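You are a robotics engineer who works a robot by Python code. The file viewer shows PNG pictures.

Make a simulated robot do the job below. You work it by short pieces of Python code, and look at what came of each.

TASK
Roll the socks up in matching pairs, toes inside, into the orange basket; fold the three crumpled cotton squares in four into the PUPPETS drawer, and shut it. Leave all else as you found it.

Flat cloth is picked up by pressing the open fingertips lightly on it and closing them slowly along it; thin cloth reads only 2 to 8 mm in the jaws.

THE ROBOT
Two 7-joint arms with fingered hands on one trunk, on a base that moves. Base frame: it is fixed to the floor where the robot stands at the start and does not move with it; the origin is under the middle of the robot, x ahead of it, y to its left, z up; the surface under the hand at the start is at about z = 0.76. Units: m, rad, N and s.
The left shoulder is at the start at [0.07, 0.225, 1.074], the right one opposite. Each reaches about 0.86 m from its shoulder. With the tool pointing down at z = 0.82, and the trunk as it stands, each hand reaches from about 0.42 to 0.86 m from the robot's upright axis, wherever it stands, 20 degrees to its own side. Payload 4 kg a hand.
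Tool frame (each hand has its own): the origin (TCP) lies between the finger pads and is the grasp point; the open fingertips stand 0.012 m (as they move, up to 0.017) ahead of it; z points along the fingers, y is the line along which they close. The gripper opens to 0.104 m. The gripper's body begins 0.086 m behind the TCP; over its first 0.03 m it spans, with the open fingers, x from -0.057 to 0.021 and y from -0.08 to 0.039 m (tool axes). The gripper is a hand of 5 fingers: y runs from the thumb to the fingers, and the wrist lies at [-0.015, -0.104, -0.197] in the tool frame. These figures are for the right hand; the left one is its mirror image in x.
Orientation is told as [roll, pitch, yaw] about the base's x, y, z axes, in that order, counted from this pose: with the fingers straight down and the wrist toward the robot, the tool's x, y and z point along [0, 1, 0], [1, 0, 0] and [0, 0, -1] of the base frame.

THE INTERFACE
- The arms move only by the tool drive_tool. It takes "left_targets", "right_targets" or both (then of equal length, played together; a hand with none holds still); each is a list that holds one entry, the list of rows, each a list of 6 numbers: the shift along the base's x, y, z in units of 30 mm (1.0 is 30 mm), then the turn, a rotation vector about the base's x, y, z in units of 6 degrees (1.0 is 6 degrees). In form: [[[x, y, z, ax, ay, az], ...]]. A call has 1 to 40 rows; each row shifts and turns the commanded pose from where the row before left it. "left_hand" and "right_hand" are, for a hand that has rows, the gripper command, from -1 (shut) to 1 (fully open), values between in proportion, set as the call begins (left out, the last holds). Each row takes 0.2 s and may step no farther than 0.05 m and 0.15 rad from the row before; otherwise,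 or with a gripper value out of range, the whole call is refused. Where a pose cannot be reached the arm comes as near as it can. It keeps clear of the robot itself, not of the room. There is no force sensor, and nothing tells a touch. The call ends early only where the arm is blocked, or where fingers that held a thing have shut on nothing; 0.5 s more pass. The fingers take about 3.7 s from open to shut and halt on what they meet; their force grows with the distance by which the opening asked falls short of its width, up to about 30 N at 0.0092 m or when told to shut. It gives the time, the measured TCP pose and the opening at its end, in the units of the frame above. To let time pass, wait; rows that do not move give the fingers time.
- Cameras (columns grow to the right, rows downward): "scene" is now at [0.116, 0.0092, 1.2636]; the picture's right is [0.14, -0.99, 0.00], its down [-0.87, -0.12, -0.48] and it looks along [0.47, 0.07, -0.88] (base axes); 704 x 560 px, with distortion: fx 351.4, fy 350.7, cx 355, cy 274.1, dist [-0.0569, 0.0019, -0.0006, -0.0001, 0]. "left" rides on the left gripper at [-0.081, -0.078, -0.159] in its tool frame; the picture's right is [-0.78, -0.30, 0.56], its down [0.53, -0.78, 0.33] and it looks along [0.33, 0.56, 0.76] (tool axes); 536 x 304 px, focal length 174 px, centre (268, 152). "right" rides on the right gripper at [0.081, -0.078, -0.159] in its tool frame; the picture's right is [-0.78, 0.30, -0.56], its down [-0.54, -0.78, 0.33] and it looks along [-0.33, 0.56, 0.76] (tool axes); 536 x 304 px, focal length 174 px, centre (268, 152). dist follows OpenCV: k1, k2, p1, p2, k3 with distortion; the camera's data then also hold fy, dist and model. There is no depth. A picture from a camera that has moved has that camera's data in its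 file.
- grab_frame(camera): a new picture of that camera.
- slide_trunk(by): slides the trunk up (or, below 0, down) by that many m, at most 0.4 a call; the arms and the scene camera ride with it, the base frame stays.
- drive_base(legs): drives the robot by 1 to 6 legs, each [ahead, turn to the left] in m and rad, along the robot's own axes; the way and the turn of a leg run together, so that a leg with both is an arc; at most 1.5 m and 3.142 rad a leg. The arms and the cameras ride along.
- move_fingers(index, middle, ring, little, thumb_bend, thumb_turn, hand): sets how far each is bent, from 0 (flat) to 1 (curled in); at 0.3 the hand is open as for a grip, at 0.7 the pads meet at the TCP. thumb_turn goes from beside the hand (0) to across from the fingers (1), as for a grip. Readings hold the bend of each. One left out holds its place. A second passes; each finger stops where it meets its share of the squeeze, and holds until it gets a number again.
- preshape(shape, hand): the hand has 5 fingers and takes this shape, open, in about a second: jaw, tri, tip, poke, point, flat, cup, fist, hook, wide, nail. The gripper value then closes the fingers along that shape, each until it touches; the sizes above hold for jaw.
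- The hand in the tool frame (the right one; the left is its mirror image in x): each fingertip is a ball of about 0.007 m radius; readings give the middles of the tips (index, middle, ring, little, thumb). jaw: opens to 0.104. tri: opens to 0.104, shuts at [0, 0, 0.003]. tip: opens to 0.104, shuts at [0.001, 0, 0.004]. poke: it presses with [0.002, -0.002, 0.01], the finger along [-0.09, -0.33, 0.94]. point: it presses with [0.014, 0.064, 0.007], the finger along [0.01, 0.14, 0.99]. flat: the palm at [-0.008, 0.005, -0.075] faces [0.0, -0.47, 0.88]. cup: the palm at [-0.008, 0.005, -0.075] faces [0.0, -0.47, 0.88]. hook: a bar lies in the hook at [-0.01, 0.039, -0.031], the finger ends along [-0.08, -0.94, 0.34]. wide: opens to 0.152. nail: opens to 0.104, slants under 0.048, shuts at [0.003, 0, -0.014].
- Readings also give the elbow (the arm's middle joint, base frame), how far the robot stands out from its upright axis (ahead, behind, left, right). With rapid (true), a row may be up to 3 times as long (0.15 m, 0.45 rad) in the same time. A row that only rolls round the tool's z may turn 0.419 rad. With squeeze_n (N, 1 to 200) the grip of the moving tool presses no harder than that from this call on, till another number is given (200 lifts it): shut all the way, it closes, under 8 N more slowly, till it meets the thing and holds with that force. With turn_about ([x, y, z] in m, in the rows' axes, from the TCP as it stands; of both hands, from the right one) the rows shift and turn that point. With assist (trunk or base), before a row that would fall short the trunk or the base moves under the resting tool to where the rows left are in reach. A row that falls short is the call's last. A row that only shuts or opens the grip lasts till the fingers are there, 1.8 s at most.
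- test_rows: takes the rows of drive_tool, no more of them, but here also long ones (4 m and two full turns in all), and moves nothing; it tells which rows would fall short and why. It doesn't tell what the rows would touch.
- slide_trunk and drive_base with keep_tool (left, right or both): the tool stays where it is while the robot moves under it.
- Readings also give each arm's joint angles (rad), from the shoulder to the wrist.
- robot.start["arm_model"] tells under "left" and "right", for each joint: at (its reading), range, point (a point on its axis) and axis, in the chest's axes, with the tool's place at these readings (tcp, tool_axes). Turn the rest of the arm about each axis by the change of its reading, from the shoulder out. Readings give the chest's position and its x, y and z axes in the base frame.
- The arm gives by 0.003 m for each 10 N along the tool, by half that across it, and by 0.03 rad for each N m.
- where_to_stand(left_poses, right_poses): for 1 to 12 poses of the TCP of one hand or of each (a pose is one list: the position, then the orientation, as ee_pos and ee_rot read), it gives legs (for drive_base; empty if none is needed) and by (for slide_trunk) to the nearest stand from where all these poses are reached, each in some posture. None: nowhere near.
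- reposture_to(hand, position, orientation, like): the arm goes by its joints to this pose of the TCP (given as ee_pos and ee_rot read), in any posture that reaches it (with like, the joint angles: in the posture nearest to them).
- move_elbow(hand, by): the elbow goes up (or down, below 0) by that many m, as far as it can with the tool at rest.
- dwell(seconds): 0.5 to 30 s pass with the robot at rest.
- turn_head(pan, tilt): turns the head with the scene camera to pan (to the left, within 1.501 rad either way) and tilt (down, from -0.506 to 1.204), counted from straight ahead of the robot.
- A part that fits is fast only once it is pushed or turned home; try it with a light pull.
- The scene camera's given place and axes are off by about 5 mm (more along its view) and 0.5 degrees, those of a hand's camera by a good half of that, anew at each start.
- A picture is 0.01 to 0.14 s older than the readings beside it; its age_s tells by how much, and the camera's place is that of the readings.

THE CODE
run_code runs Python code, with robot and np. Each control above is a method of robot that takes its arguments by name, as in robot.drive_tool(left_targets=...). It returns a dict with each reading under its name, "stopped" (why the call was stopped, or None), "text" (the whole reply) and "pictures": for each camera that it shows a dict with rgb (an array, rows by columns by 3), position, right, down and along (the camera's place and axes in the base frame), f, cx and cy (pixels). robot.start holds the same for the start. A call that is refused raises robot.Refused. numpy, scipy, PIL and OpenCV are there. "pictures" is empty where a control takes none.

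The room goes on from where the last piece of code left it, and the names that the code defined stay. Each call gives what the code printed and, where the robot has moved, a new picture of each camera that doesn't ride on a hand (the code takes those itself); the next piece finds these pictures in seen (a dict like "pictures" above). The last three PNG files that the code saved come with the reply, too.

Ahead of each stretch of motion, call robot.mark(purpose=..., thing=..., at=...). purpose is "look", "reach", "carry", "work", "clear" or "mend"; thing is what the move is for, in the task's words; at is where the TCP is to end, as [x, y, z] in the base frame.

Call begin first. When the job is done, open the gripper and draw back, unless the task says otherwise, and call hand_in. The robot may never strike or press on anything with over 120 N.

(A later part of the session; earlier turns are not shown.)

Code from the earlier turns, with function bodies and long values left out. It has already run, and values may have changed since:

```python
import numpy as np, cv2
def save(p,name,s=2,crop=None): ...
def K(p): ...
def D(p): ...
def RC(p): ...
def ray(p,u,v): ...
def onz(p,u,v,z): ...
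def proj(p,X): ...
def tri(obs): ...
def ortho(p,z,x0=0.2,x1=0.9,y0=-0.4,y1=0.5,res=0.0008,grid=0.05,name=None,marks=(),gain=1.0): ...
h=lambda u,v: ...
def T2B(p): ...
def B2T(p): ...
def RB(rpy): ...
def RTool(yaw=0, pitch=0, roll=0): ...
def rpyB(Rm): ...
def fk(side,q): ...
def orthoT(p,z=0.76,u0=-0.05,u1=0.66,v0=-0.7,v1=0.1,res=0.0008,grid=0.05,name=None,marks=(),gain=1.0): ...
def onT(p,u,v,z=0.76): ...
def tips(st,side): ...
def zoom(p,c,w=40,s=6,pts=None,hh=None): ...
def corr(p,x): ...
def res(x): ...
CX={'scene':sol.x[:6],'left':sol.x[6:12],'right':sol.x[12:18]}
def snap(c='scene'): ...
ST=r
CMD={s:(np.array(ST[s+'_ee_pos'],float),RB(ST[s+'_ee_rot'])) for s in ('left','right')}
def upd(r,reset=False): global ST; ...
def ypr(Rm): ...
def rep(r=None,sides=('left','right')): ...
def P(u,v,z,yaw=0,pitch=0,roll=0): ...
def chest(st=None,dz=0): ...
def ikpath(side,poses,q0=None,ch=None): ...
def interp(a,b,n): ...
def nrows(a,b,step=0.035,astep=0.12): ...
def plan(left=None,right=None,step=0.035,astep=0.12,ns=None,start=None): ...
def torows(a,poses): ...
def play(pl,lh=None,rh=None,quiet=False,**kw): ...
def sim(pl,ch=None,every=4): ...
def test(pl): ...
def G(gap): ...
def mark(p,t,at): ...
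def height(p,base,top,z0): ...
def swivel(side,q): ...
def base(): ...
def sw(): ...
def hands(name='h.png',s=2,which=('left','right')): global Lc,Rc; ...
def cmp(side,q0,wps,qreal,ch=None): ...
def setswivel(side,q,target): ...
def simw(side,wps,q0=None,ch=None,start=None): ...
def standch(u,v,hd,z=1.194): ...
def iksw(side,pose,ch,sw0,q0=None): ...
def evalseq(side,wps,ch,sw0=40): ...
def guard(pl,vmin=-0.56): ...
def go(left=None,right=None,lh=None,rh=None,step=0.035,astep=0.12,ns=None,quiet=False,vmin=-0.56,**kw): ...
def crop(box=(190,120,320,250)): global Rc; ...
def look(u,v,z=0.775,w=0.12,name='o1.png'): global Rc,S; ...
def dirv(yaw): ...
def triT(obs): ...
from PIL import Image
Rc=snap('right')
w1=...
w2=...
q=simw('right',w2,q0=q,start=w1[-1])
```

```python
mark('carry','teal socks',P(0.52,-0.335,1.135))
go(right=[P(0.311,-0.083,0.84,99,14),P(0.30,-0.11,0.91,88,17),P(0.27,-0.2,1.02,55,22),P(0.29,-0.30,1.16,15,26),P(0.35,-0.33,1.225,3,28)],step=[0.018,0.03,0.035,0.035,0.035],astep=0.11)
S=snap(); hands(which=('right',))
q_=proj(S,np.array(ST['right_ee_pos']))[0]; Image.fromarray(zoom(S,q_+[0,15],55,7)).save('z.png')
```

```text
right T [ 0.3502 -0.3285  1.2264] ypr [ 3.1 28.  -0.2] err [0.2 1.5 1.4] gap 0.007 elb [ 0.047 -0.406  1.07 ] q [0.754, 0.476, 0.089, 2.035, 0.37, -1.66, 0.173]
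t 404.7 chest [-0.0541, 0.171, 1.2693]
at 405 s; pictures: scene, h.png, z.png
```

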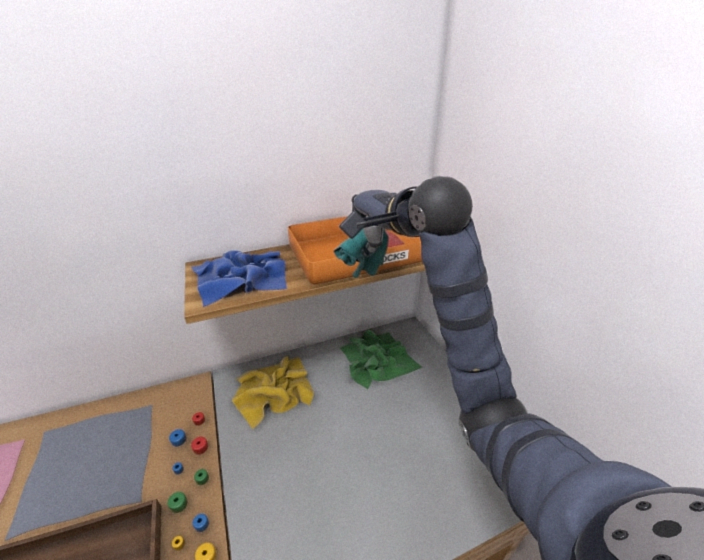

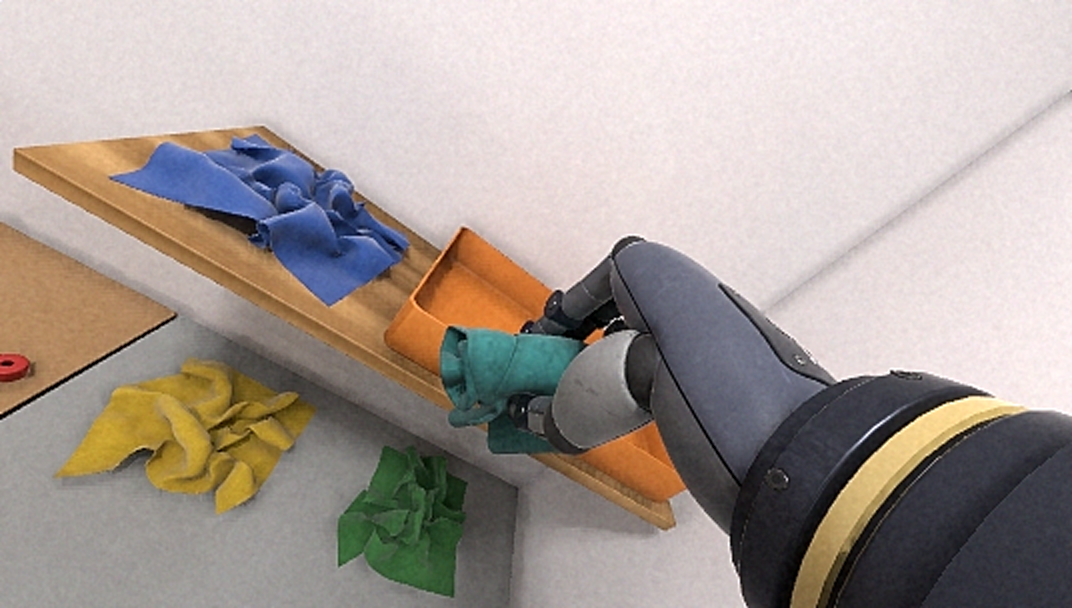

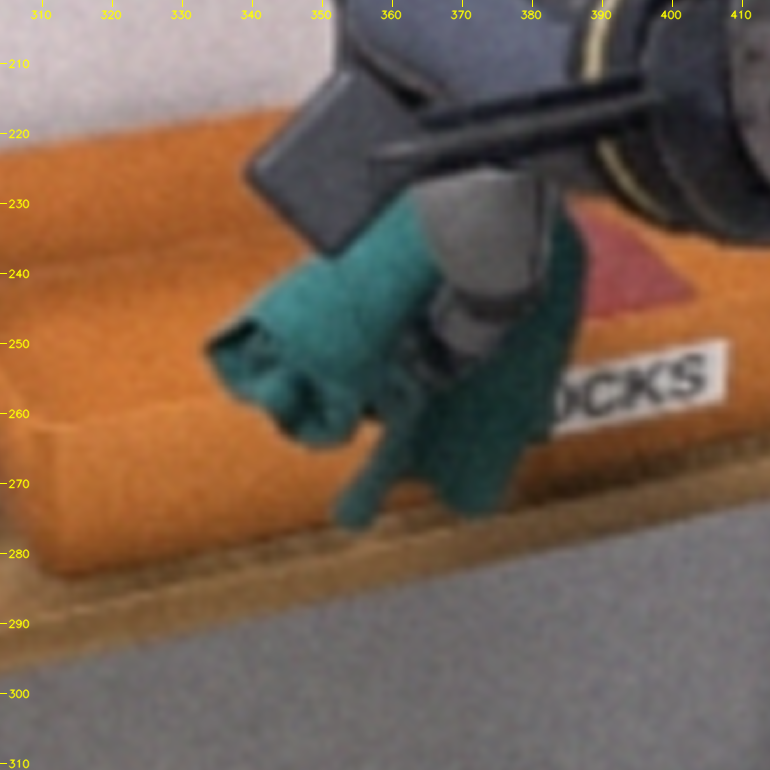

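```python
print(triT([(S,334,251),(Rc,223.5,164)]))
print(triT([(S,350,264),(Rc,230,212)]))
print(triT([(S,354,276),(Rc,246,224)]))
print(triT([(S,372,274),(Rc,270,226)]))
print(onT(S,289,228,1.155),onT(S,308,264,1.155),onT(S,313,281,1.10))
w=[P(0.50,-0.335,1.228,0,28),P(0.572,-0.335,1.20,0,28),P(0.572,-0.335,1.17,0,26),P(0.545,-0.335,1.148,0,18),P(0.522,-0.335,1.133,0,10),P(0.528,-0.335,1.128,0,-6)]
q=simw('right',w)
```

```text
(array([ 0.35  , -0.2805,  1.2173]), [0.0007, 0.0007])
(array([ 0.3084, -0.2996,  1.2101]), [0.005, 0.005])
(array([ 0.3253, -0.3219,  1.1801]), [0.0151, 0.0151])
(array([ 0.3408, -0.3604,  1.1715]), [0.0156, 0.0156])
[ 0.6125 -0.2572  1.155 ] [ 0.4288 -0.2526  1.155 ] [ 0.4494 -0.2652  1.1   ]
  [ 0.5   -0.335  1.228] [-0. 28.  0.] q [ 1.03  0.4  -0.05  1.4   0.25 -1.3   0.1 ] sw 14.5 elb [ 0.1  -0.37  1.13] minv -0.404 wr [ 0.32 -0.35  1.35] 
  [ 0.572 -0.335  1.2  ] [-0. 28.  0.] q [ 1.18  0.35 -0.1   0.99  0.24 -1.03  0.03] sw 12.8 elb [ 0.12 -0.35  1.17] minv -0.370 wr [ 0.39 -0.35  1.33] 
  [ 0.572 -0.335  1.17 ] [ 0. 26.  0.] q [ 1.14  0.35 -0.1   0.97  0.24 -1.01  0.03] sw 13.2 elb [ 0.12 -0.35  1.16] minv -0.353 wr [ 0.39 -0.35  1.3 ] 
  [ 0.545 -0.335  1.148] [-0. 18.  0.] q [ 1.12  0.36 -0.1   1.02  0.25 -1.18  0.04] sw 13.9 elb [ 0.11 -0.36  1.15] minv -0.356 wr [ 0.38 -0.35  1.3 ] 
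  [ 0.522 -0.335  1.133] [-0. 10.  0.] q [ 1.14  0.36 -0.11  1.01  0.26 -1.32  0.04] sw 14.3 elb [ 0.11 -0.36  1.16] minv -0.357 wr [ 0.39 -0.35  1.31] 
  [ 0.528 -0.335  1.128] [ 0. -6.  0.] q [ 1.58  0.28 -0.19  0.2   0.23 -1.23 -0.07] sw 10.7 elb [ 0.14 -0.32  1.29] minv -0.352 wr [ 0.44 -0.35  1.34]
at 405 s; pictures: none, as the robot has not moved
```

```python
go(right=[P(0.50,-0.333,1.228,0,28),P(0.568,-0.333,1.20,0,28),P(0.572,-0.333,1.158,0,26),P(0.55,-0.333,1.142,0,20),P(0.518,-0.333,1.131,0,11),P(0.523,-0.333,1.126,0,-2)],step=[0.04,0.03,0.018,0.012,0.012,0.01],astep=0.07)
S=snap(); hands(which=('right',))
q_=proj(S,np.array(ST['right_ee_pos']))[0]; Image.fromarray(zoom(S,q_+[0,0],55,7)).save('z.png')
```

```text
right T [ 0.5229 -0.331   1.1277] ypr [-0.1 -2.  -0.3] err [-0.1  2.   1.7] gap 0.0068 elb [ 0.134 -0.338  1.221] q [1.356, 0.318, -0.159, 0.635, 0.243, -1.375, -0.009]
t 413.5 chest [-0.0542, 0.1715, 1.2693]
at 414 s; pictures: scene, h.png, z.png
```

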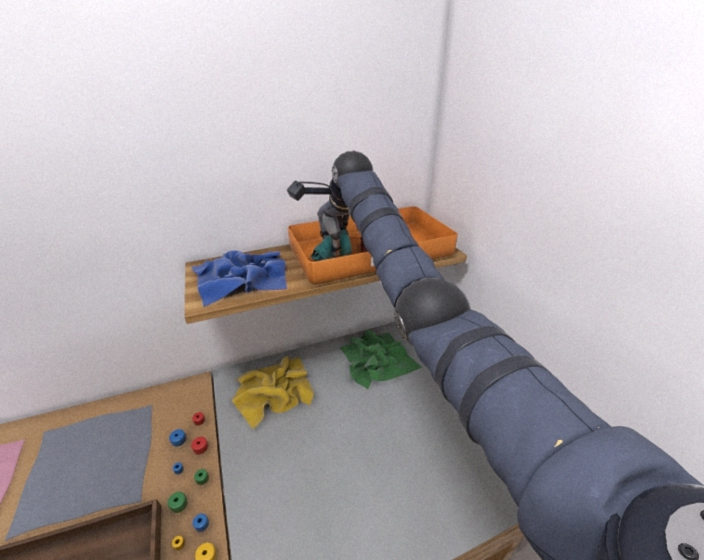

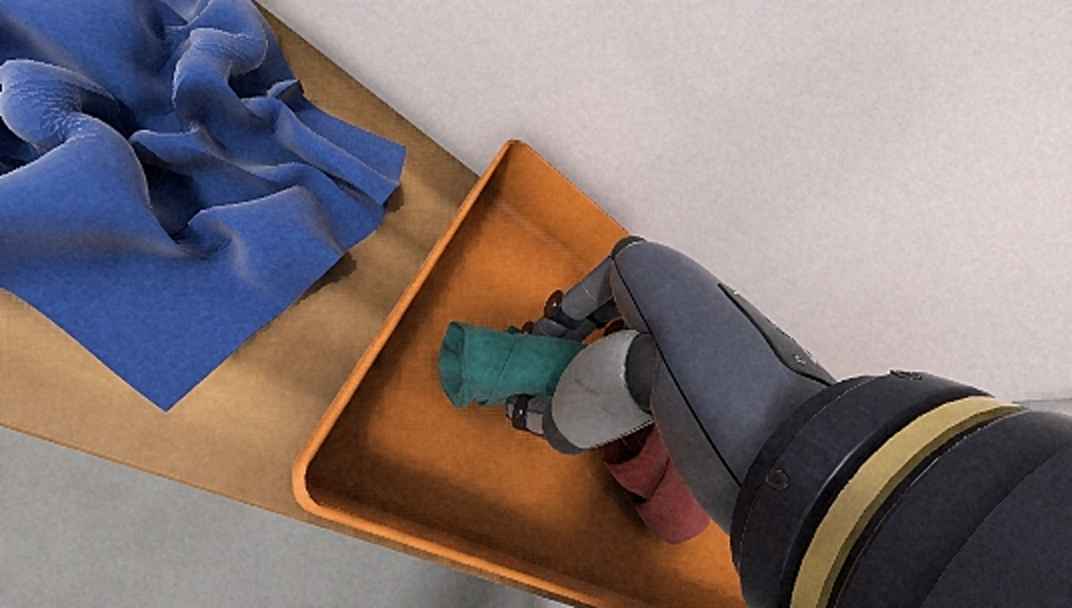

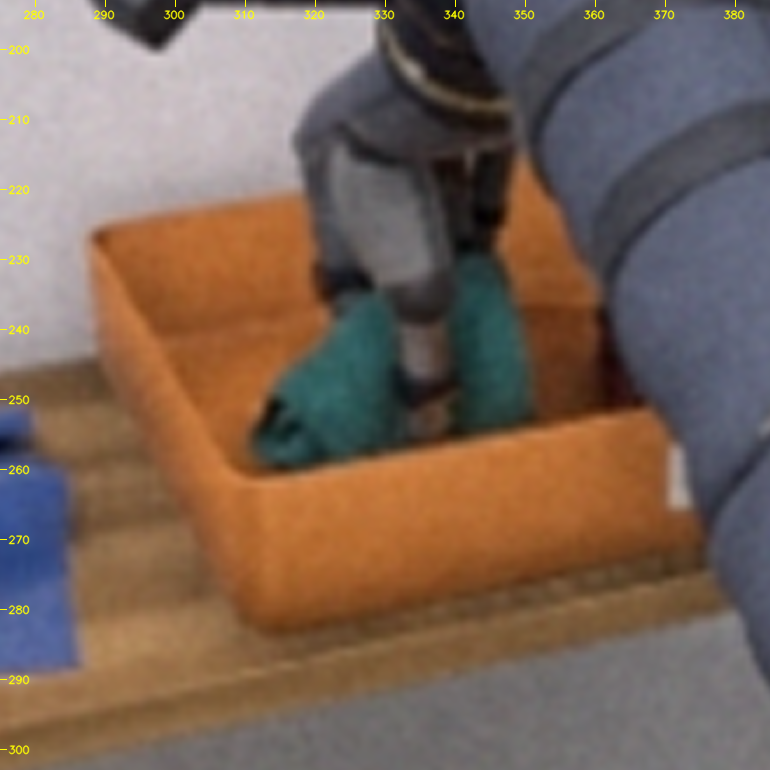

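```python
mark('clear','teal socks',P(0.50,-0.333,1.22))
go(right=[P(0.545,-0.333,1.126,0,3)],rh=G(0.05),ns=[8],quiet=True)
c1=crop()
go(right=[P(0.553,-0.333,1.148,0,10),P(0.562,-0.333,1.175,0,18),P(0.555,-0.333,1.21,0,24)],step=0.012,astep=0.07)
S=snap(); hands(which=('right',))
q_=proj(S,T2B([0.52,-0.38,1.13]))[0]; Image.fromarray(zoom(S,q_+[0,0],70,6)).save('z.png')
```

```text
right T [ 0.5546 -0.3311  1.2114] ypr [-0.1 24.   0.2] err [-0.4  1.9  1.4] gap 0.0499 elb [ 0.121 -0.353  1.176] q [1.201, 0.356, -0.106, 1.03, 0.237, -1.161, 0.049]
t 418.0 chest [-0.054, 0.1711, 1.2693]
at 418 s; pictures: scene, h.png, z.png
```

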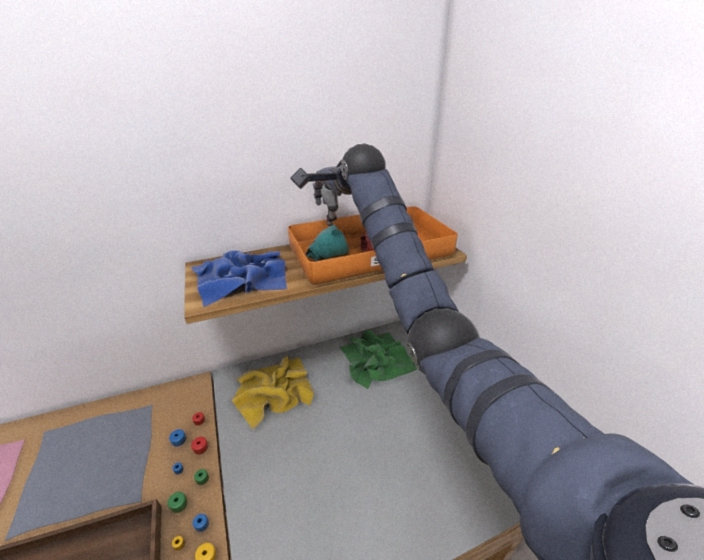

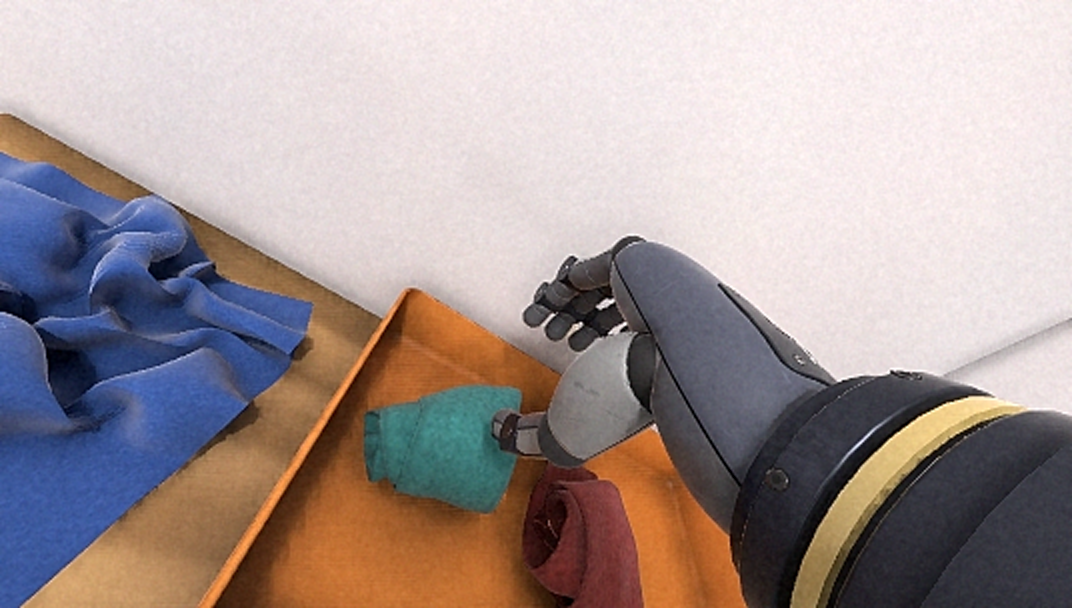

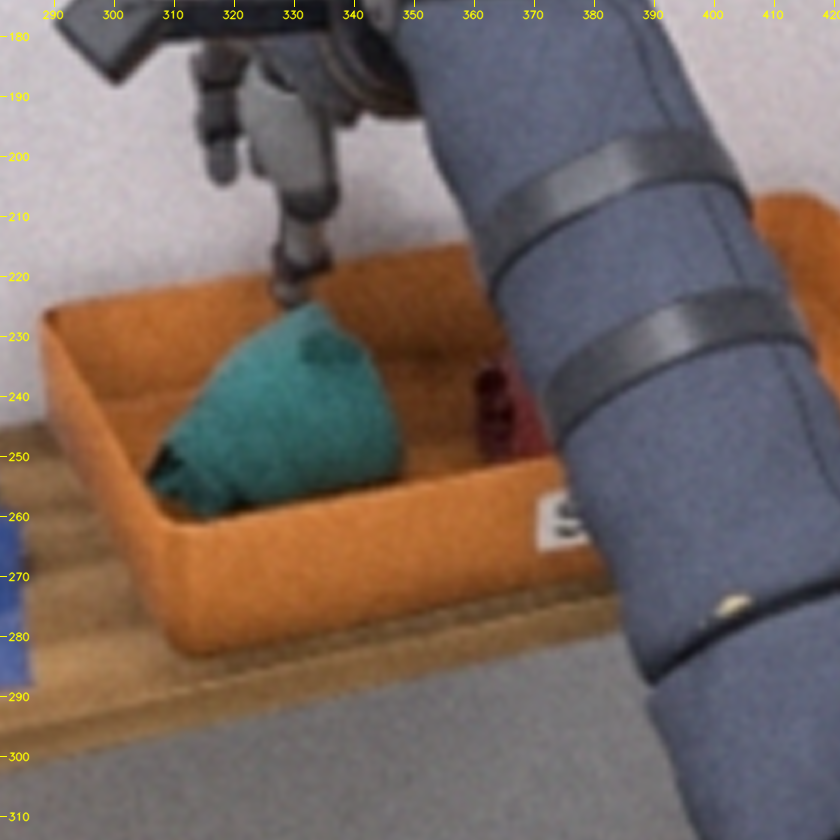

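```python
print(ST['text'])
S=snap(); Rb=snap('right'); Lc=snap('left')
Image.fromarray(np.hstack([robot.start['pictures']['scene']['rgb']])).resize((1056,840),Image.LANCZOS).save('s.png')
save(Lc,'l.png')
a1=orthoT(S,0.76,0.34,0.66,-0.32,0.0,res=0.0006,grid=0.02,gain=1.2); a2=orthoT(S,0.76,0.34,0.66,-0.62,-0.30,res=0.0006,grid=0.02,gain=1.2); a3=orthoT(S,1.10,0.38,0.70,-0.30,0.02,res=0.0006,grid=0.02,gain=1.2)
h=min(a1.shape[0],a2.shape[0],a3.shape[0]); Image.fromarray(np.hstack([a1[:h],a2[:h],a3[:h]])).save('o1.png')
```

```text
time_s: 418.0
left_ee_pos: [0.1132, 0.6021, 0.9744]
left_ee_rot: [-0.002, 0.0, 0.148]
left_finger_gap: 0.0393
left_shape: jaw
left_bend: [0.54, 0.55, 0.55, 0.55, 0.55, 1.0]
left_fingertips: [[-0.006, 0.0272, 0.0044], [0.0107, 0.0268, 0.004], [0.0277, 0.0269, -0.0001], [0.0432, 0.0285, -0.0119], [-0.0001, -0.0287, 0.0032]]
left_joint angles: [0.084, 1.831, -0.686, 2.489, 0.553, -0.552, 1.094]
left_elbow: [-0.235, 0.694, 1.343]
right_ee_pos: [0.8327, 0.1911, 1.2114]
right_ee_rot: [0.004, -0.419, 0.304]
right_finger_gap: 0.0499
right_shape: jaw
right_bend: [0.51, 0.5, 0.51, 0.51, 0.51, 1.0]
right_fingertips: [[0.0057, 0.0314, 0.0047], [-0.0109, 0.0317, 0.0032], [-0.0268, 0.0322, 0.0003], [-0.0424, 0.0347, -0.0128], [0.0003, -0.0333, 0.0027]]
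right_joint angles: [1.201, 0.356, -0.106, 1.03, 0.237, -1.161, 0.049]
right_elbow: [0.426, 0.039, 1.176]
right joints allow a turn about the tool's z of: [1.222, -0.873]
trunk travel left (down, up): [-0.764, 0.176]
robot x, y, heading: [-0.0559, 0.1713, 0.474]
stands out: [0.84, 0.27, 0.62, 0.45]
chest position: [-0.054, 0.1711, 1.2693]
chest axes: [[0.8885, 0.4588, -0.0001], [-0.4588, 0.8885, -0.0001], [0.0001, 0.0001, 1.0]]
head pan, tilt: [-0.548, 0.552]
at 418 s; pictures: s.png, l.png, o1.png
```

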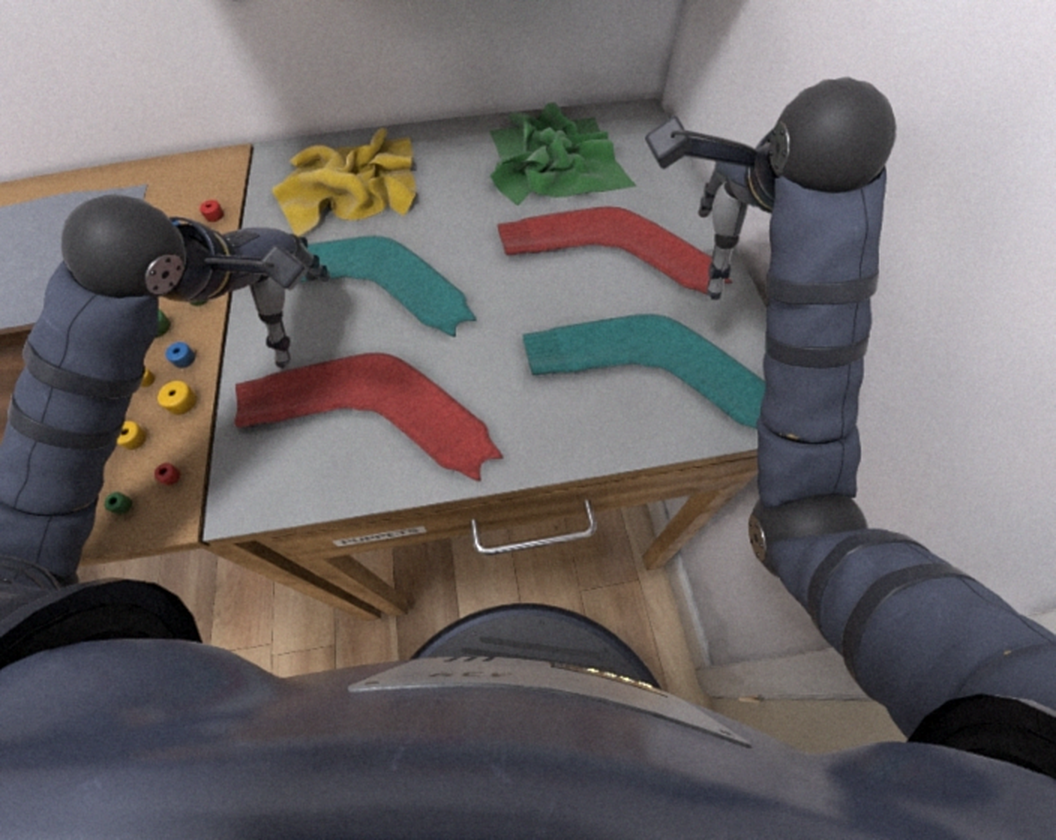

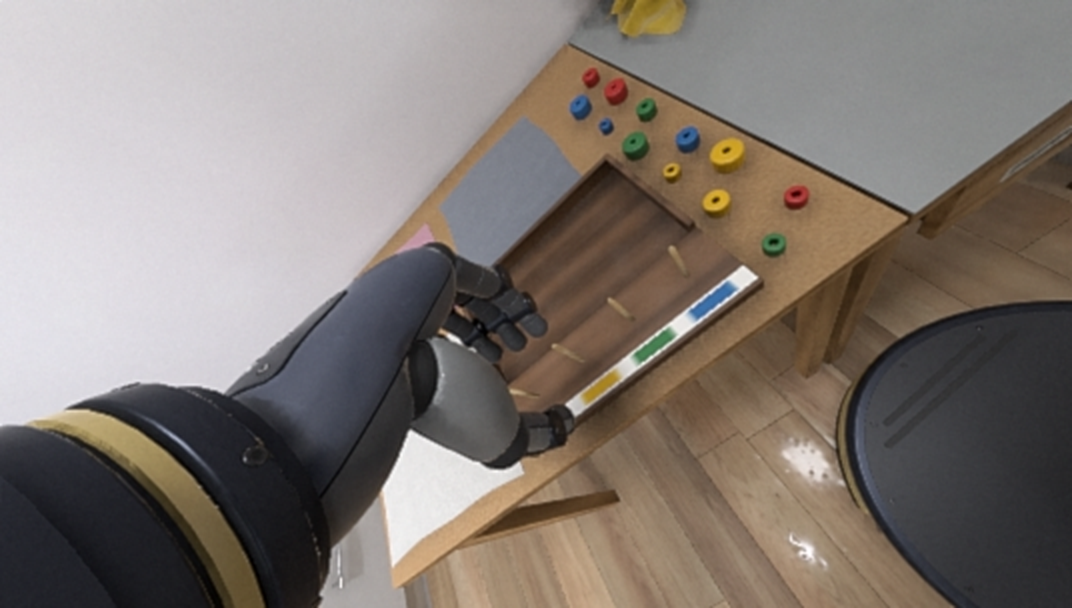

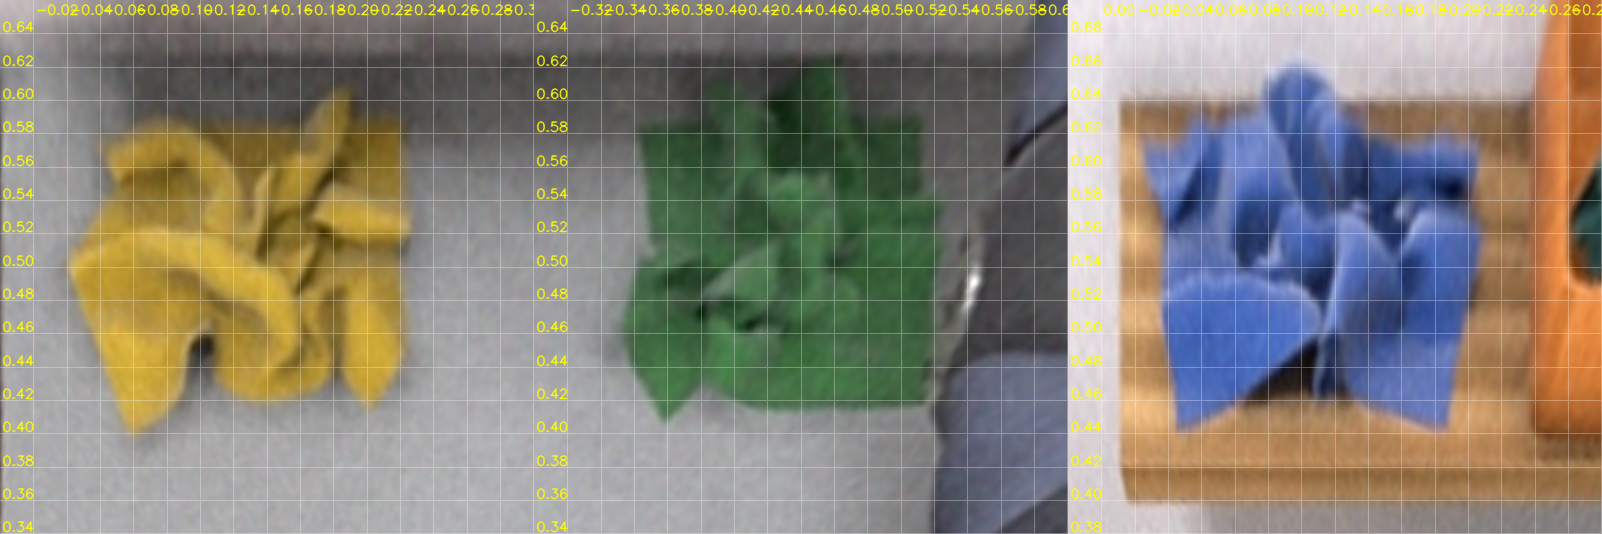

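```python
for px in [(800,374),(812,377),(822,362),(832,362),(930,235),(908,220)]:
    print(px,onT(Lc,px[0]/2,px[1]/2,0.0))
print('base rim',[onT(Lc,x/2,y/2,z) for x,y,z in [(838,420,0.15),(900,325,0.2),(1000,303,0.2)]])
S0=corr(robot.start['pictures']['scene'],CX['scene'])
for px in [(400,615),(410,606),(648,567),(660,568)]: print('start',px,onT(S0,px[0]/1.5,px[1]/1.5,0.0))
print('handle',triT([(S0,479/1.5,549/1.5),(Lc,1003/2,178/2)]))
print(robot.start['arm_model']['left']['range'])
ch=standch(-0.255,-0.125,0,1.29)
qR=simw('right',[P(0.46,-0.25,1.21,15,18),P(0.46,-0.19,1.16,38,4),P(0.476,-0.185,1.112,40,0)],ch=ch)
qL0=qR*np.array([1,1,1,1,1,1,1])
print(fk('left',qL0)[0],fk('right',qR)[0])
```

```text
(800, 374) [0.0402 0.052  0.    ]
(812, 377) [0.0199 0.0375 0.    ]
(822, 362) [ 0.0355 -0.0055  0.    ]
(832, 362) [ 0.0234 -0.0211  0.    ]
(930, 235) [ 0.1346 -0.3912  0.    ]
(908, 220) [ 0.193  -0.3988  0.    ]
base rim [array([-0.0853,  0.0885,  0.15  ]), array([-0.0084, -0.1137,  0.2   ]), array([-0.0634, -0.2382,  0.2   ])]
start (400, 615) [ 0.0215 -0.0284  0.    ]
start (410, 606) [ 0.0374 -0.0524  0.    ]
start (648, 567) [ 0.0275 -0.6114  0.    ]
start (660, 568) [ 0.02   -0.6387  0.    ]
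handle (array([ 0.034 , -0.2503,  0.4645]), [0.0118, 0.0118])
[[-1.15192, 2.96706], [-0.40143, 2.56563], [-2.56563, 2.56563], [0.03491, 2.51327], [-2.86234, 2.86234], [-2.00713, 2.00713], [-3.00197, 3.00197]]
  [ 0.46 -0.25  1.21] [15. 18.  0.] q [ 1.04  0.11 -0.26  1.47  0.33 -1.48  0.08] sw 16.2 elb [ 0.11 -0.38  1.14] minv -0.460 wr [ 0.31 -0.31  1.37] 
  [ 0.46 -0.19  1.16] [38.  4.  0.] q [ 1.18  0.03 -0.32  1.08  0.59 -1.52 -0.27] sw 17.3 elb [ 0.13 -0.35  1.18] minv -0.377 wr [ 0.38 -0.27  1.35] 
  [ 0.476 -0.185  1.112] [40. -0.  0.] q [ 1.2  -0.01 -0.34  0.87  0.59 -1.42 -0.36] sw 18.1 elb [ 0.13 -0.34  1.19] minv -0.350 wr [ 0.41 -0.26  1.31] 
[ 0.73103398  0.05970369 -0.17815141] [ 0.73099892 -0.06000003 -0.17800013]
at 418 s; pictures: none, as the robot has not moved
```

```python
ch=standch(-0.265,-0.078,0,1.33)
print('right')
qR=simw('right',[P(0.44,-0.30,1.24,15,18),P(0.46,-0.20,1.17,36,4),P(0.476,-0.185,1.112,40,0),P(0.43,-0.19,1.16,36,5),P(0.33,-0.23,1.13,30,10),P(0.24,-0.24,1.08,30,10)],ch=ch)
qL=setswivel('left',ikpath('left',[P(0.38,0.0,1.19,-35,10)],q0=[0.9,0.2,-0.1,1.5,0.6,-1.5,-0.3],ch=ch)[0][0],25); print(qL.round(2))
print('left')
qL2=simw('left',[P(0.46,-0.055,1.17,-36,4),P(0.4755,-0.067,1.112,-40,0),P(0.43,-0.06,1.16,-36,5),P(0.33,-0.04,1.13,-30,10),P(0.24,-0.04,1.08,-30,10)],q0=qL,ch=ch)
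ch2=standch(-0.42,-0.078,0,1.33)
print('lay')
simw('right',[P(0.07,-0.25,1.02,30,5),P(0.20,-0.25,0.89,30,5),P(0.07,-0.25,0.775,30,0)],q0=qR,ch=ch2)
simw('left',[P(0.07,-0.06,1.02,-30,5),P(0.20,-0.06,0.89,-30,5),P(0.07,-0.06,0.775,-30,0)],q0=qL2,ch=ch2)
# joint-space line of the left reposture
q0=np.array(ST['left_joint angles'])
for s in np.linspace(0,1,9):
    t,Rr,pts,ax=fk('left',q0+(qL-q0)*s); print(B2T(ch[1]@t+ch[0]).round(3),B2T(ch[1]@pts[3]+ch[0]).round(2),B2T(ch[1]@pts[5]+ch[0]).round(2))
```

```text
right
  [ 0.44 -0.3   1.24] [15. 18.  0.] q [ 0.98  0.27 -0.14  1.52  0.49 -1.49 -0.04] sw 15.5 elb [ 0.08 -0.39  1.17] minv -0.415 wr [ 0.29 -0.36  1.4 ] 
  [ 0.46 -0.2   1.17] [36.  4.  0.] q [ 1.12  0.12 -0.29  1.08  0.63 -1.48 -0.33] sw 17.7 elb [ 0.11 -0.34  1.21] minv -0.384 wr [ 0.37 -0.28  1.36] 
  [ 0.476 -0.185  1.112] [40. -0.  0.] q [ 1.16  0.06 -0.32  0.82  0.64 -1.36 -0.47] sw 18.3 elb [ 0.11 -0.32  1.22] minv -0.333 wr [ 0.41 -0.26  1.31] 
  [ 0.43 -0.19  1.16] [36.  5. -0.] q [ 1.01  0.13 -0.29  1.28  0.62 -1.52 -0.26] sw 17.9 elb [ 0.09 -0.34  1.17] minv -0.341 wr [ 0.34 -0.27  1.35] 
  [ 0.33 -0.23  1.13] [30. 10.  0.] q [ 0.64  0.26 -0.19  1.86  0.6  -1.6  -0.09] sw 18.5 elb [ 0.01 -0.38  1.09] minv -0.385 wr [ 0.22 -0.31  1.31] 
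  [ 0.24 -0.24  1.08] [30. 10.  0.] q [ 0.32  0.32 -0.13  2.18  0.6  -1.58 -0.06] sw 20.5 elb [-0.08 -0.41  1.04] minv -0.406 wr [ 0.13 -0.32  1.26] 
[ 0.94  0.2  -0.39  1.59  0.66 -1.55 -0.03]
left
  [ 0.46  -0.055  1.17 ] [-36.   4.   0.] q [ 1.19  0.   -0.47  0.99  0.63 -1.37 -0.16] sw 25.2 elb [0.12 0.14 1.22] minv 0.139 wr [0.37 0.03 1.36] 
  [ 0.476 -0.067  1.112] [-40.  -0.   0.] q [ 1.23 -0.07 -0.49  0.69  0.66 -1.24 -0.32] sw 25.2 elb [0.12 0.11 1.24] minv 0.115 wr [0.41 0.01 1.31] 
  [ 0.43 -0.06  1.16] [-36.   5.   0.] q [ 1.08  0.04 -0.49  1.2   0.6  -1.43 -0.08] sw 25.3 elb [0.1  0.15 1.19] minv 0.125 wr [0.34 0.02 1.35] 
  [ 0.33 -0.04  1.13] [-30.  10.   0.] q [ 0.75  0.17 -0.49  1.81  0.47 -1.53  0.17] sw 25.6 elb [0.04 0.19 1.1 ] minv 0.157 wr [0.22 0.04 1.31] 
  [ 0.24 -0.04  1.08] [-30.  10.   0.] q [ 0.49  0.24 -0.55  2.12  0.37 -1.55  0.26] sw 25.9 elb [-0.03  0.22  1.05] minv 0.197 wr [0.13 0.04 1.26] 
lay
  [ 0.07 -0.25  1.02] [30.  5.  0.] q [ 0.21  0.34 -0.15  2.13  0.56 -1.51 -0.11] sw 22.4 elb [-0.27 -0.41  1.03] minv -0.411 wr [-0.03 -0.32  1.21] 
  [ 0.2  -0.25  0.89] [30.  5.  0.] q [ 0.42  0.23 -0.24  1.38  0.57 -1.05 -0.39] sw 19.9 elb [-0.2  -0.37  1.04] minv -0.409 wr [ 0.1  -0.32  1.08] 
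  [ 0.07  -0.25   0.775] [30. -0.  0.] q [ 0.05  0.25 -0.25  1.52  0.48 -0.9  -0.38] sw 21.7 elb [-0.31 -0.38  1.01] minv -0.381 wr [-0.01 -0.32  0.97] 
  [ 0.07 -0.06  1.02] [-30.   5.   0.] q [ 0.42  0.22 -0.64  2.04  0.29 -1.5   0.28] sw 25.1 elb [-0.2   0.21  1.04] minv 0.206 wr [-0.03  0.01  1.21] 
  [ 0.2  -0.06  0.89] [-30.   5.   0.] q [ 0.56  0.12 -0.64  1.29  0.37 -0.96  0.06] sw 26.9 elb [-0.16  0.17  1.06] minv 0.175 wr [0.1  0.01 1.08] 
  [ 0.07  -0.06   0.775] [-30.  -0.   0.] q [ 0.23  0.17 -0.71  1.42  0.17 -0.86  0.17] sw 22.3 elb [-0.26  0.19  1.01] minv 0.177 wr [-0.01  0.01  0.97] 
[0.081 0.228 1.035] [-0.19  0.47  1.4 ] [-0.01  0.28  1.23]
[0.149 0.237 1.043] [-0.18  0.48  1.34] [0.03 0.28 1.23]
[0.209 0.239 1.056] [-0.16  0.47  1.28] [0.07 0.27 1.23]
[0.261 0.233 1.071] [-0.13  0.45  1.22] [0.11 0.26 1.23]
[0.305 0.214 1.087] [-0.09  0.42  1.18] [0.15 0.24 1.25]
[0.341 0.181 1.105] [-0.04  0.38  1.15] [0.19 0.22 1.27]
[0.368 0.134 1.128] [0.   0.33 1.14] [0.23 0.18 1.29]
[0.382 0.072 1.156] [0.04 0.27 1.14] [0.26 0.14 1.33]
[0.38 0.   1.19] [0.08 0.2  1.15] [0.28 0.09 1.37]
at 418 s; pictures: none, as the robot has not moved
```

```python
mark('reach','blue cotton square',P(0.476,-0.185,1.112))
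upd(robot.slide_trunk(by=0.06),True)
upd(robot.drive_base(legs=[[0.032,-0.167]]),True); print(ST['stopped'],base())
upd(robot.turn_head(pan=-0.12,tilt=0.8),True)
rep()
import inspect
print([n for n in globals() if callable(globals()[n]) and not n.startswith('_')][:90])
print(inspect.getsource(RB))
```

```text
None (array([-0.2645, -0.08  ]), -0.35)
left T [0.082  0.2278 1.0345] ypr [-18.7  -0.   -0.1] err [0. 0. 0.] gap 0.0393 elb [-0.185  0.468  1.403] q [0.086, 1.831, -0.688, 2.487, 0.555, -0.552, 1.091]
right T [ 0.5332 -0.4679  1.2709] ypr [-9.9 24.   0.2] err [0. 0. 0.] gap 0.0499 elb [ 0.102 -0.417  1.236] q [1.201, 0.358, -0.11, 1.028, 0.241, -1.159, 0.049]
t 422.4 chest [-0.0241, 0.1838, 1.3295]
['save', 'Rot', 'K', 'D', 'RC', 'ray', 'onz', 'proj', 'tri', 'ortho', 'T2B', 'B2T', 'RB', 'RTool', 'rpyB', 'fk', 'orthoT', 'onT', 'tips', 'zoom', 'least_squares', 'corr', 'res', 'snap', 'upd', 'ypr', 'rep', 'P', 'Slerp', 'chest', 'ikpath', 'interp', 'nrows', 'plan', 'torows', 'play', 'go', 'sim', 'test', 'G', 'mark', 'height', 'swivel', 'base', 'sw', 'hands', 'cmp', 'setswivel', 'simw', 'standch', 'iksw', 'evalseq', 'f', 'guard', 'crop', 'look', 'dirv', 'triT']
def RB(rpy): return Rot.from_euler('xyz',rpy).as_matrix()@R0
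at 422 s; pictures: scene
```

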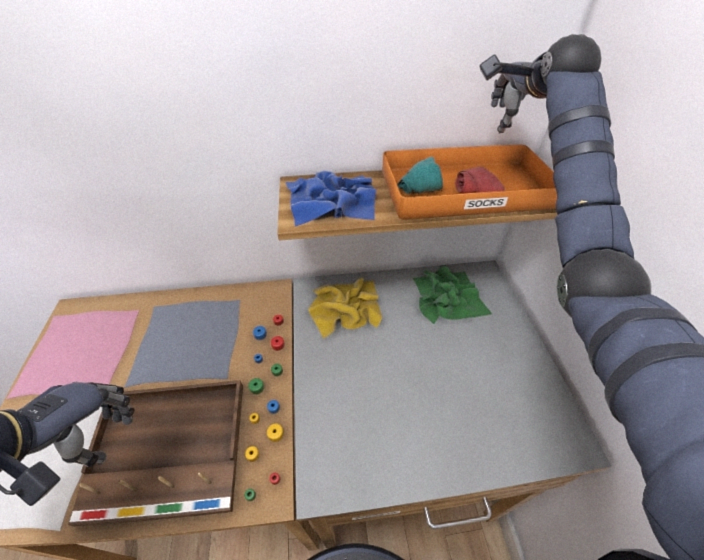

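```python
tg=P(0.37,0.0,1.19,-35,10)
qL=setswivel('left',ikpath('left',[tg],q0=qL)[0][0],27)
mark('reach','blue cotton square',P(0.4755,-0.067,1.112))
upd(robot.reposture_to(hand='left',position=[float(x) for x in tg[0]],orientation=[float(x) for x in rpyB(tg[1])],like=[float(x) for x in qL]),True)
rep(); sw()
pl=plan(left=[P(0.41,-0.02,1.18,-38,6),P(0.465,-0.055,1.15,-41,2),P(0.4755,-0.067,1.112,-41,0)],right=[P(0.46,-0.27,1.23,20,14),P(0.465,-0.19,1.15,41,2),P(0.476,-0.185,1.112,41,0)],step=0.04)
print(robot.test_rows(left_targets=[torows(CMD['left'],pl['left'])],right_targets=[torows(CMD['right'],pl['right'])])['text'])
```

```text
left T [ 0.3701 -0.0004  1.1896] ypr [-34.8  10.    0.2] err [0. 0. 0.] gap 0.0393 elb [0.08  0.297 1.226] q [1.164, 0.518, -0.862, 1.646, 0.981, -1.272, 0.276]
right T [ 0.5334 -0.468   1.2707] ypr [-9.8 23.9  0.2] err [0. 0. 0.] gap 0.0499 elb [ 0.102 -0.417  1.236] q [1.199, 0.358, -0.11, 1.03, 0.241, -1.159, 0.051]
t 425.4 chest [-0.0239, 0.1837, 1.3301]
swivel [55.8, 13.4]
every row is in reach
left fingertips at the last pose, as now bent (base frame): [[0.7, 0.403, 1.108], [0.706, 0.419, 1.108], [0.713, 0.434, 1.112], [0.721, 0.447, 1.124], [0.652, 0.43, 1.109]]
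right fingertips at the last pose, as now bent (base frame): [[0.725, 0.337, 1.108], [0.74, 0.328, 1.108], [0.754, 0.319, 1.112], [0.769, 0.314, 1.124], [0.697, 0.278, 1.109]]
at 425 s; pictures: scene
```

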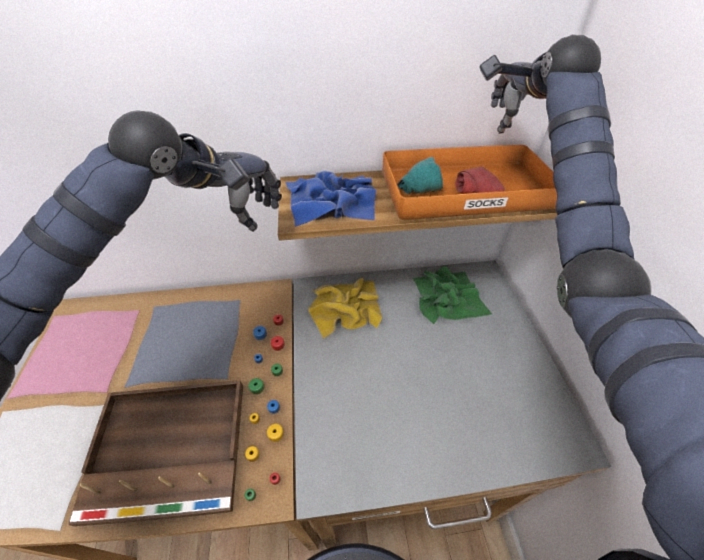

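```python
L1=snap('left'); S1=snap()
go(left=[P(0.41,-0.02,1.18,-38,6),P(0.468,-0.058,1.147,-41,2)],right=[P(0.46,-0.26,1.23,20,14),P(0.468,-0.19,1.147,41,2)],lh=G(0.032),rh=G(0.032),step=[0.04,0.025])
def look2(u,v,z,w=0.12,name='o1.png',wv=None,gain=1.3):
    global S,Rc,Lc
    wv=wv or w
    Lc=snap('left'); Rc=snap('right'); S=snap(); kw=dict(u0=u-w,u1=u+w,v0=v-wv,v1=v+wv,res=wv/260,grid=0.02)
    mk=np.vstack([B2T(tips(ST,'left')),B2T(tips(ST,'right'))])
    ims=[orthoT(p,z,gain=g,marks=mk,**kw) for p,g in ((Lc,gain),(S,1.1),(Rc,gain))]
    Image.fromarray(np.hstack(ims)).save(name)
look2(0.49,-0.125,1.099,0.10,wv=0.12); hands()
```

```text
left T [ 0.4679 -0.0575  1.147 ] ypr [-41.1   2.   -0.3] err [-0.1  0.5  0. ] gap 0.032 elb [0.129 0.172 1.267] q [1.344, 0.127, -0.925, 0.845, 1.087, -1.175, -0.168]
right T [ 0.4681 -0.1903  1.1464] ypr [40.9  1.9 -0.1] err [ 0.1 -0.3 -0.6] gap 0.0325 elb [ 0.115 -0.343  1.22 ] q [1.175, 0.141, -0.419, 0.946, 0.764, -1.403, -0.398]
t 428.1 chest [-0.0233, 0.1838, 1.3294]
at 428 s; pictures: scene, o1.png, h.png
```

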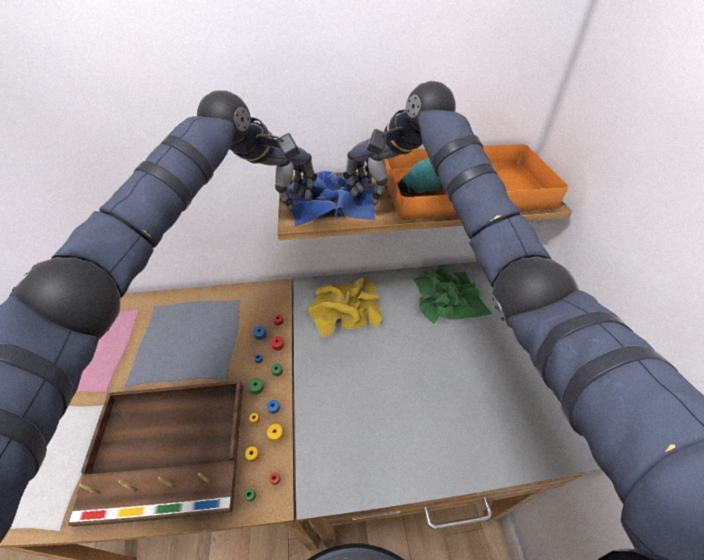

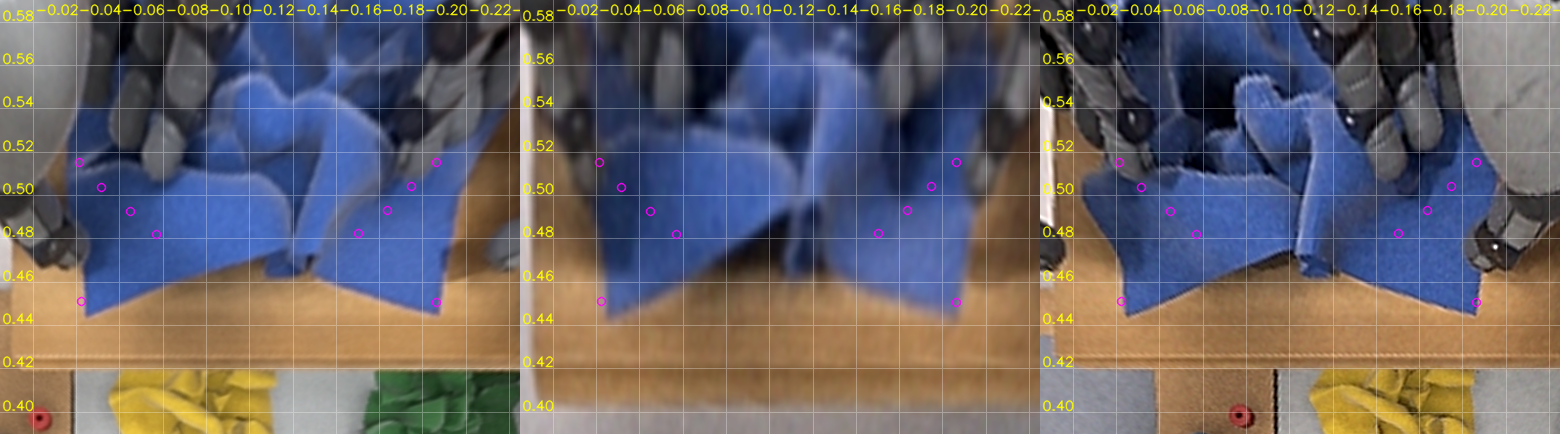

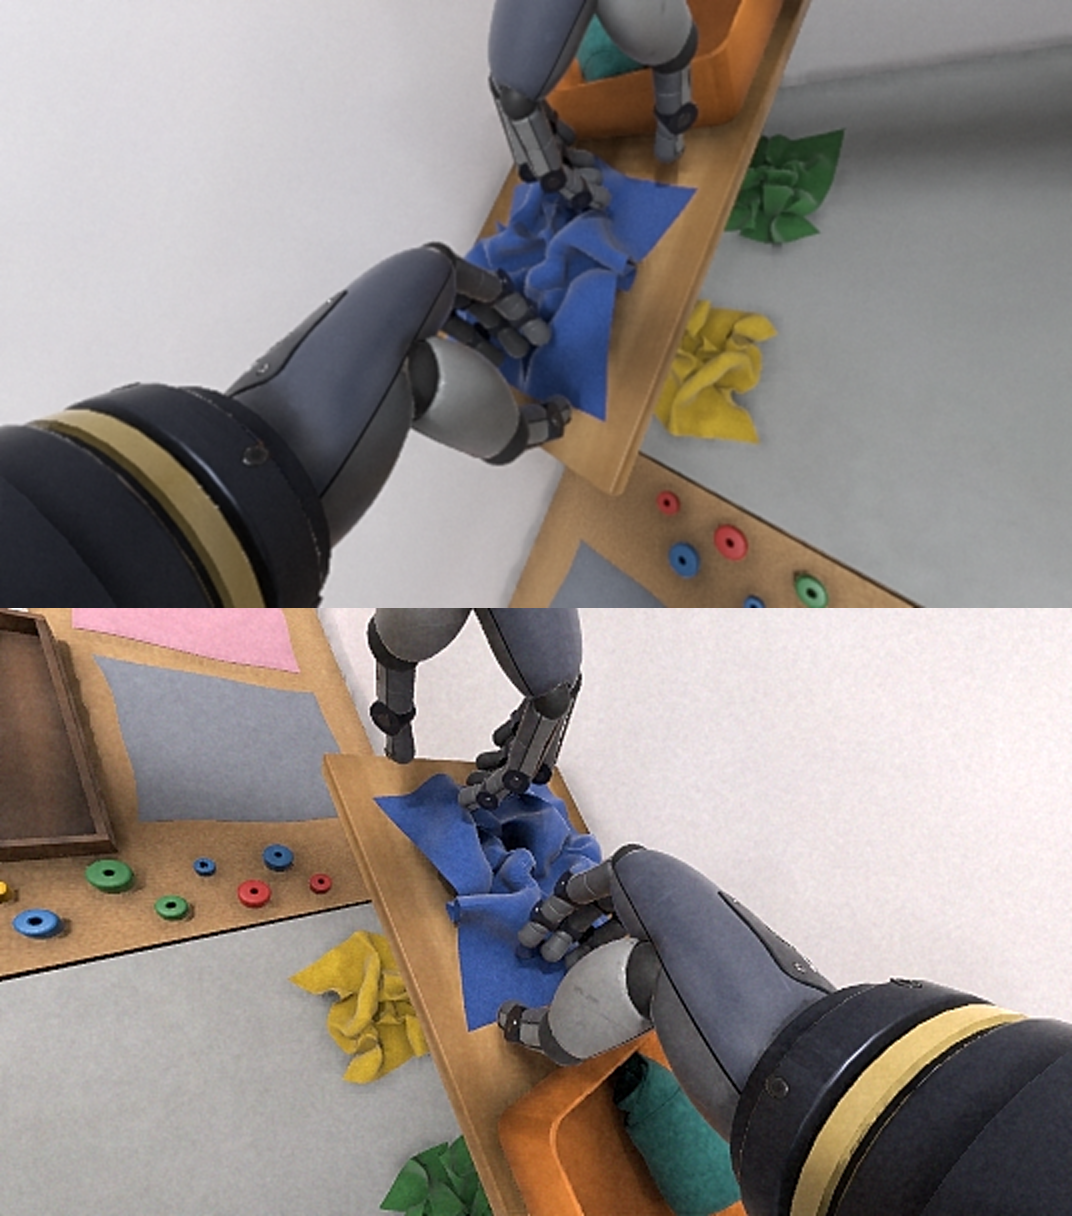

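```python
go(left=[P(0.473,-0.0686,1.125,-41,0),P(0.473,-0.0686,1.1125,-41,0)],right=[P(0.4735,-0.184,1.125,41,0),P(0.4735,-0.184,1.1125,41,0)],step=[0.015,0.007])
print(ST['left_fingertips'],ST['right_fingertips'])
look2(0.49,-0.125,1.099,0.10,wv=0.12); hands()
```

```text
left T [ 0.4729 -0.0686  1.113 ] ypr [-41.1   0.1  -0.4] err [-0.1  0.   0.5] gap 0.032 elb [0.129 0.148 1.263] q [1.333, 0.056, -0.934, 0.707, 1.079, -1.129, -0.223]
right T [ 0.4738 -0.1842  1.113 ] ypr [41.   0.1 -0.2] err [ 0.3 -0.2  0.5] gap 0.0325 elb [ 0.116 -0.332  1.217] q [1.168, 0.11, -0.436, 0.848, 0.747, -1.342, -0.435]
t 429.4 chest [-0.0239, 0.1834, 1.3294]
[[-0.0058, 0.0231, 0.0041], [0.0102, 0.0233, 0.0042], [0.0277, 0.0231, -0.0002], [0.0428, 0.0257, -0.0125], [0.0001, -0.0228, 0.0023]] [[0.0058, 0.0236, 0.0043], [-0.0111, 0.0229, 0.0027], [-0.0271, 0.0242, 0.0], [-0.0429, 0.0255, -0.0118], [-0.0008, -0.0239, 0.0028]]
at 429 s; pictures: scene, o1.png, h.png
```

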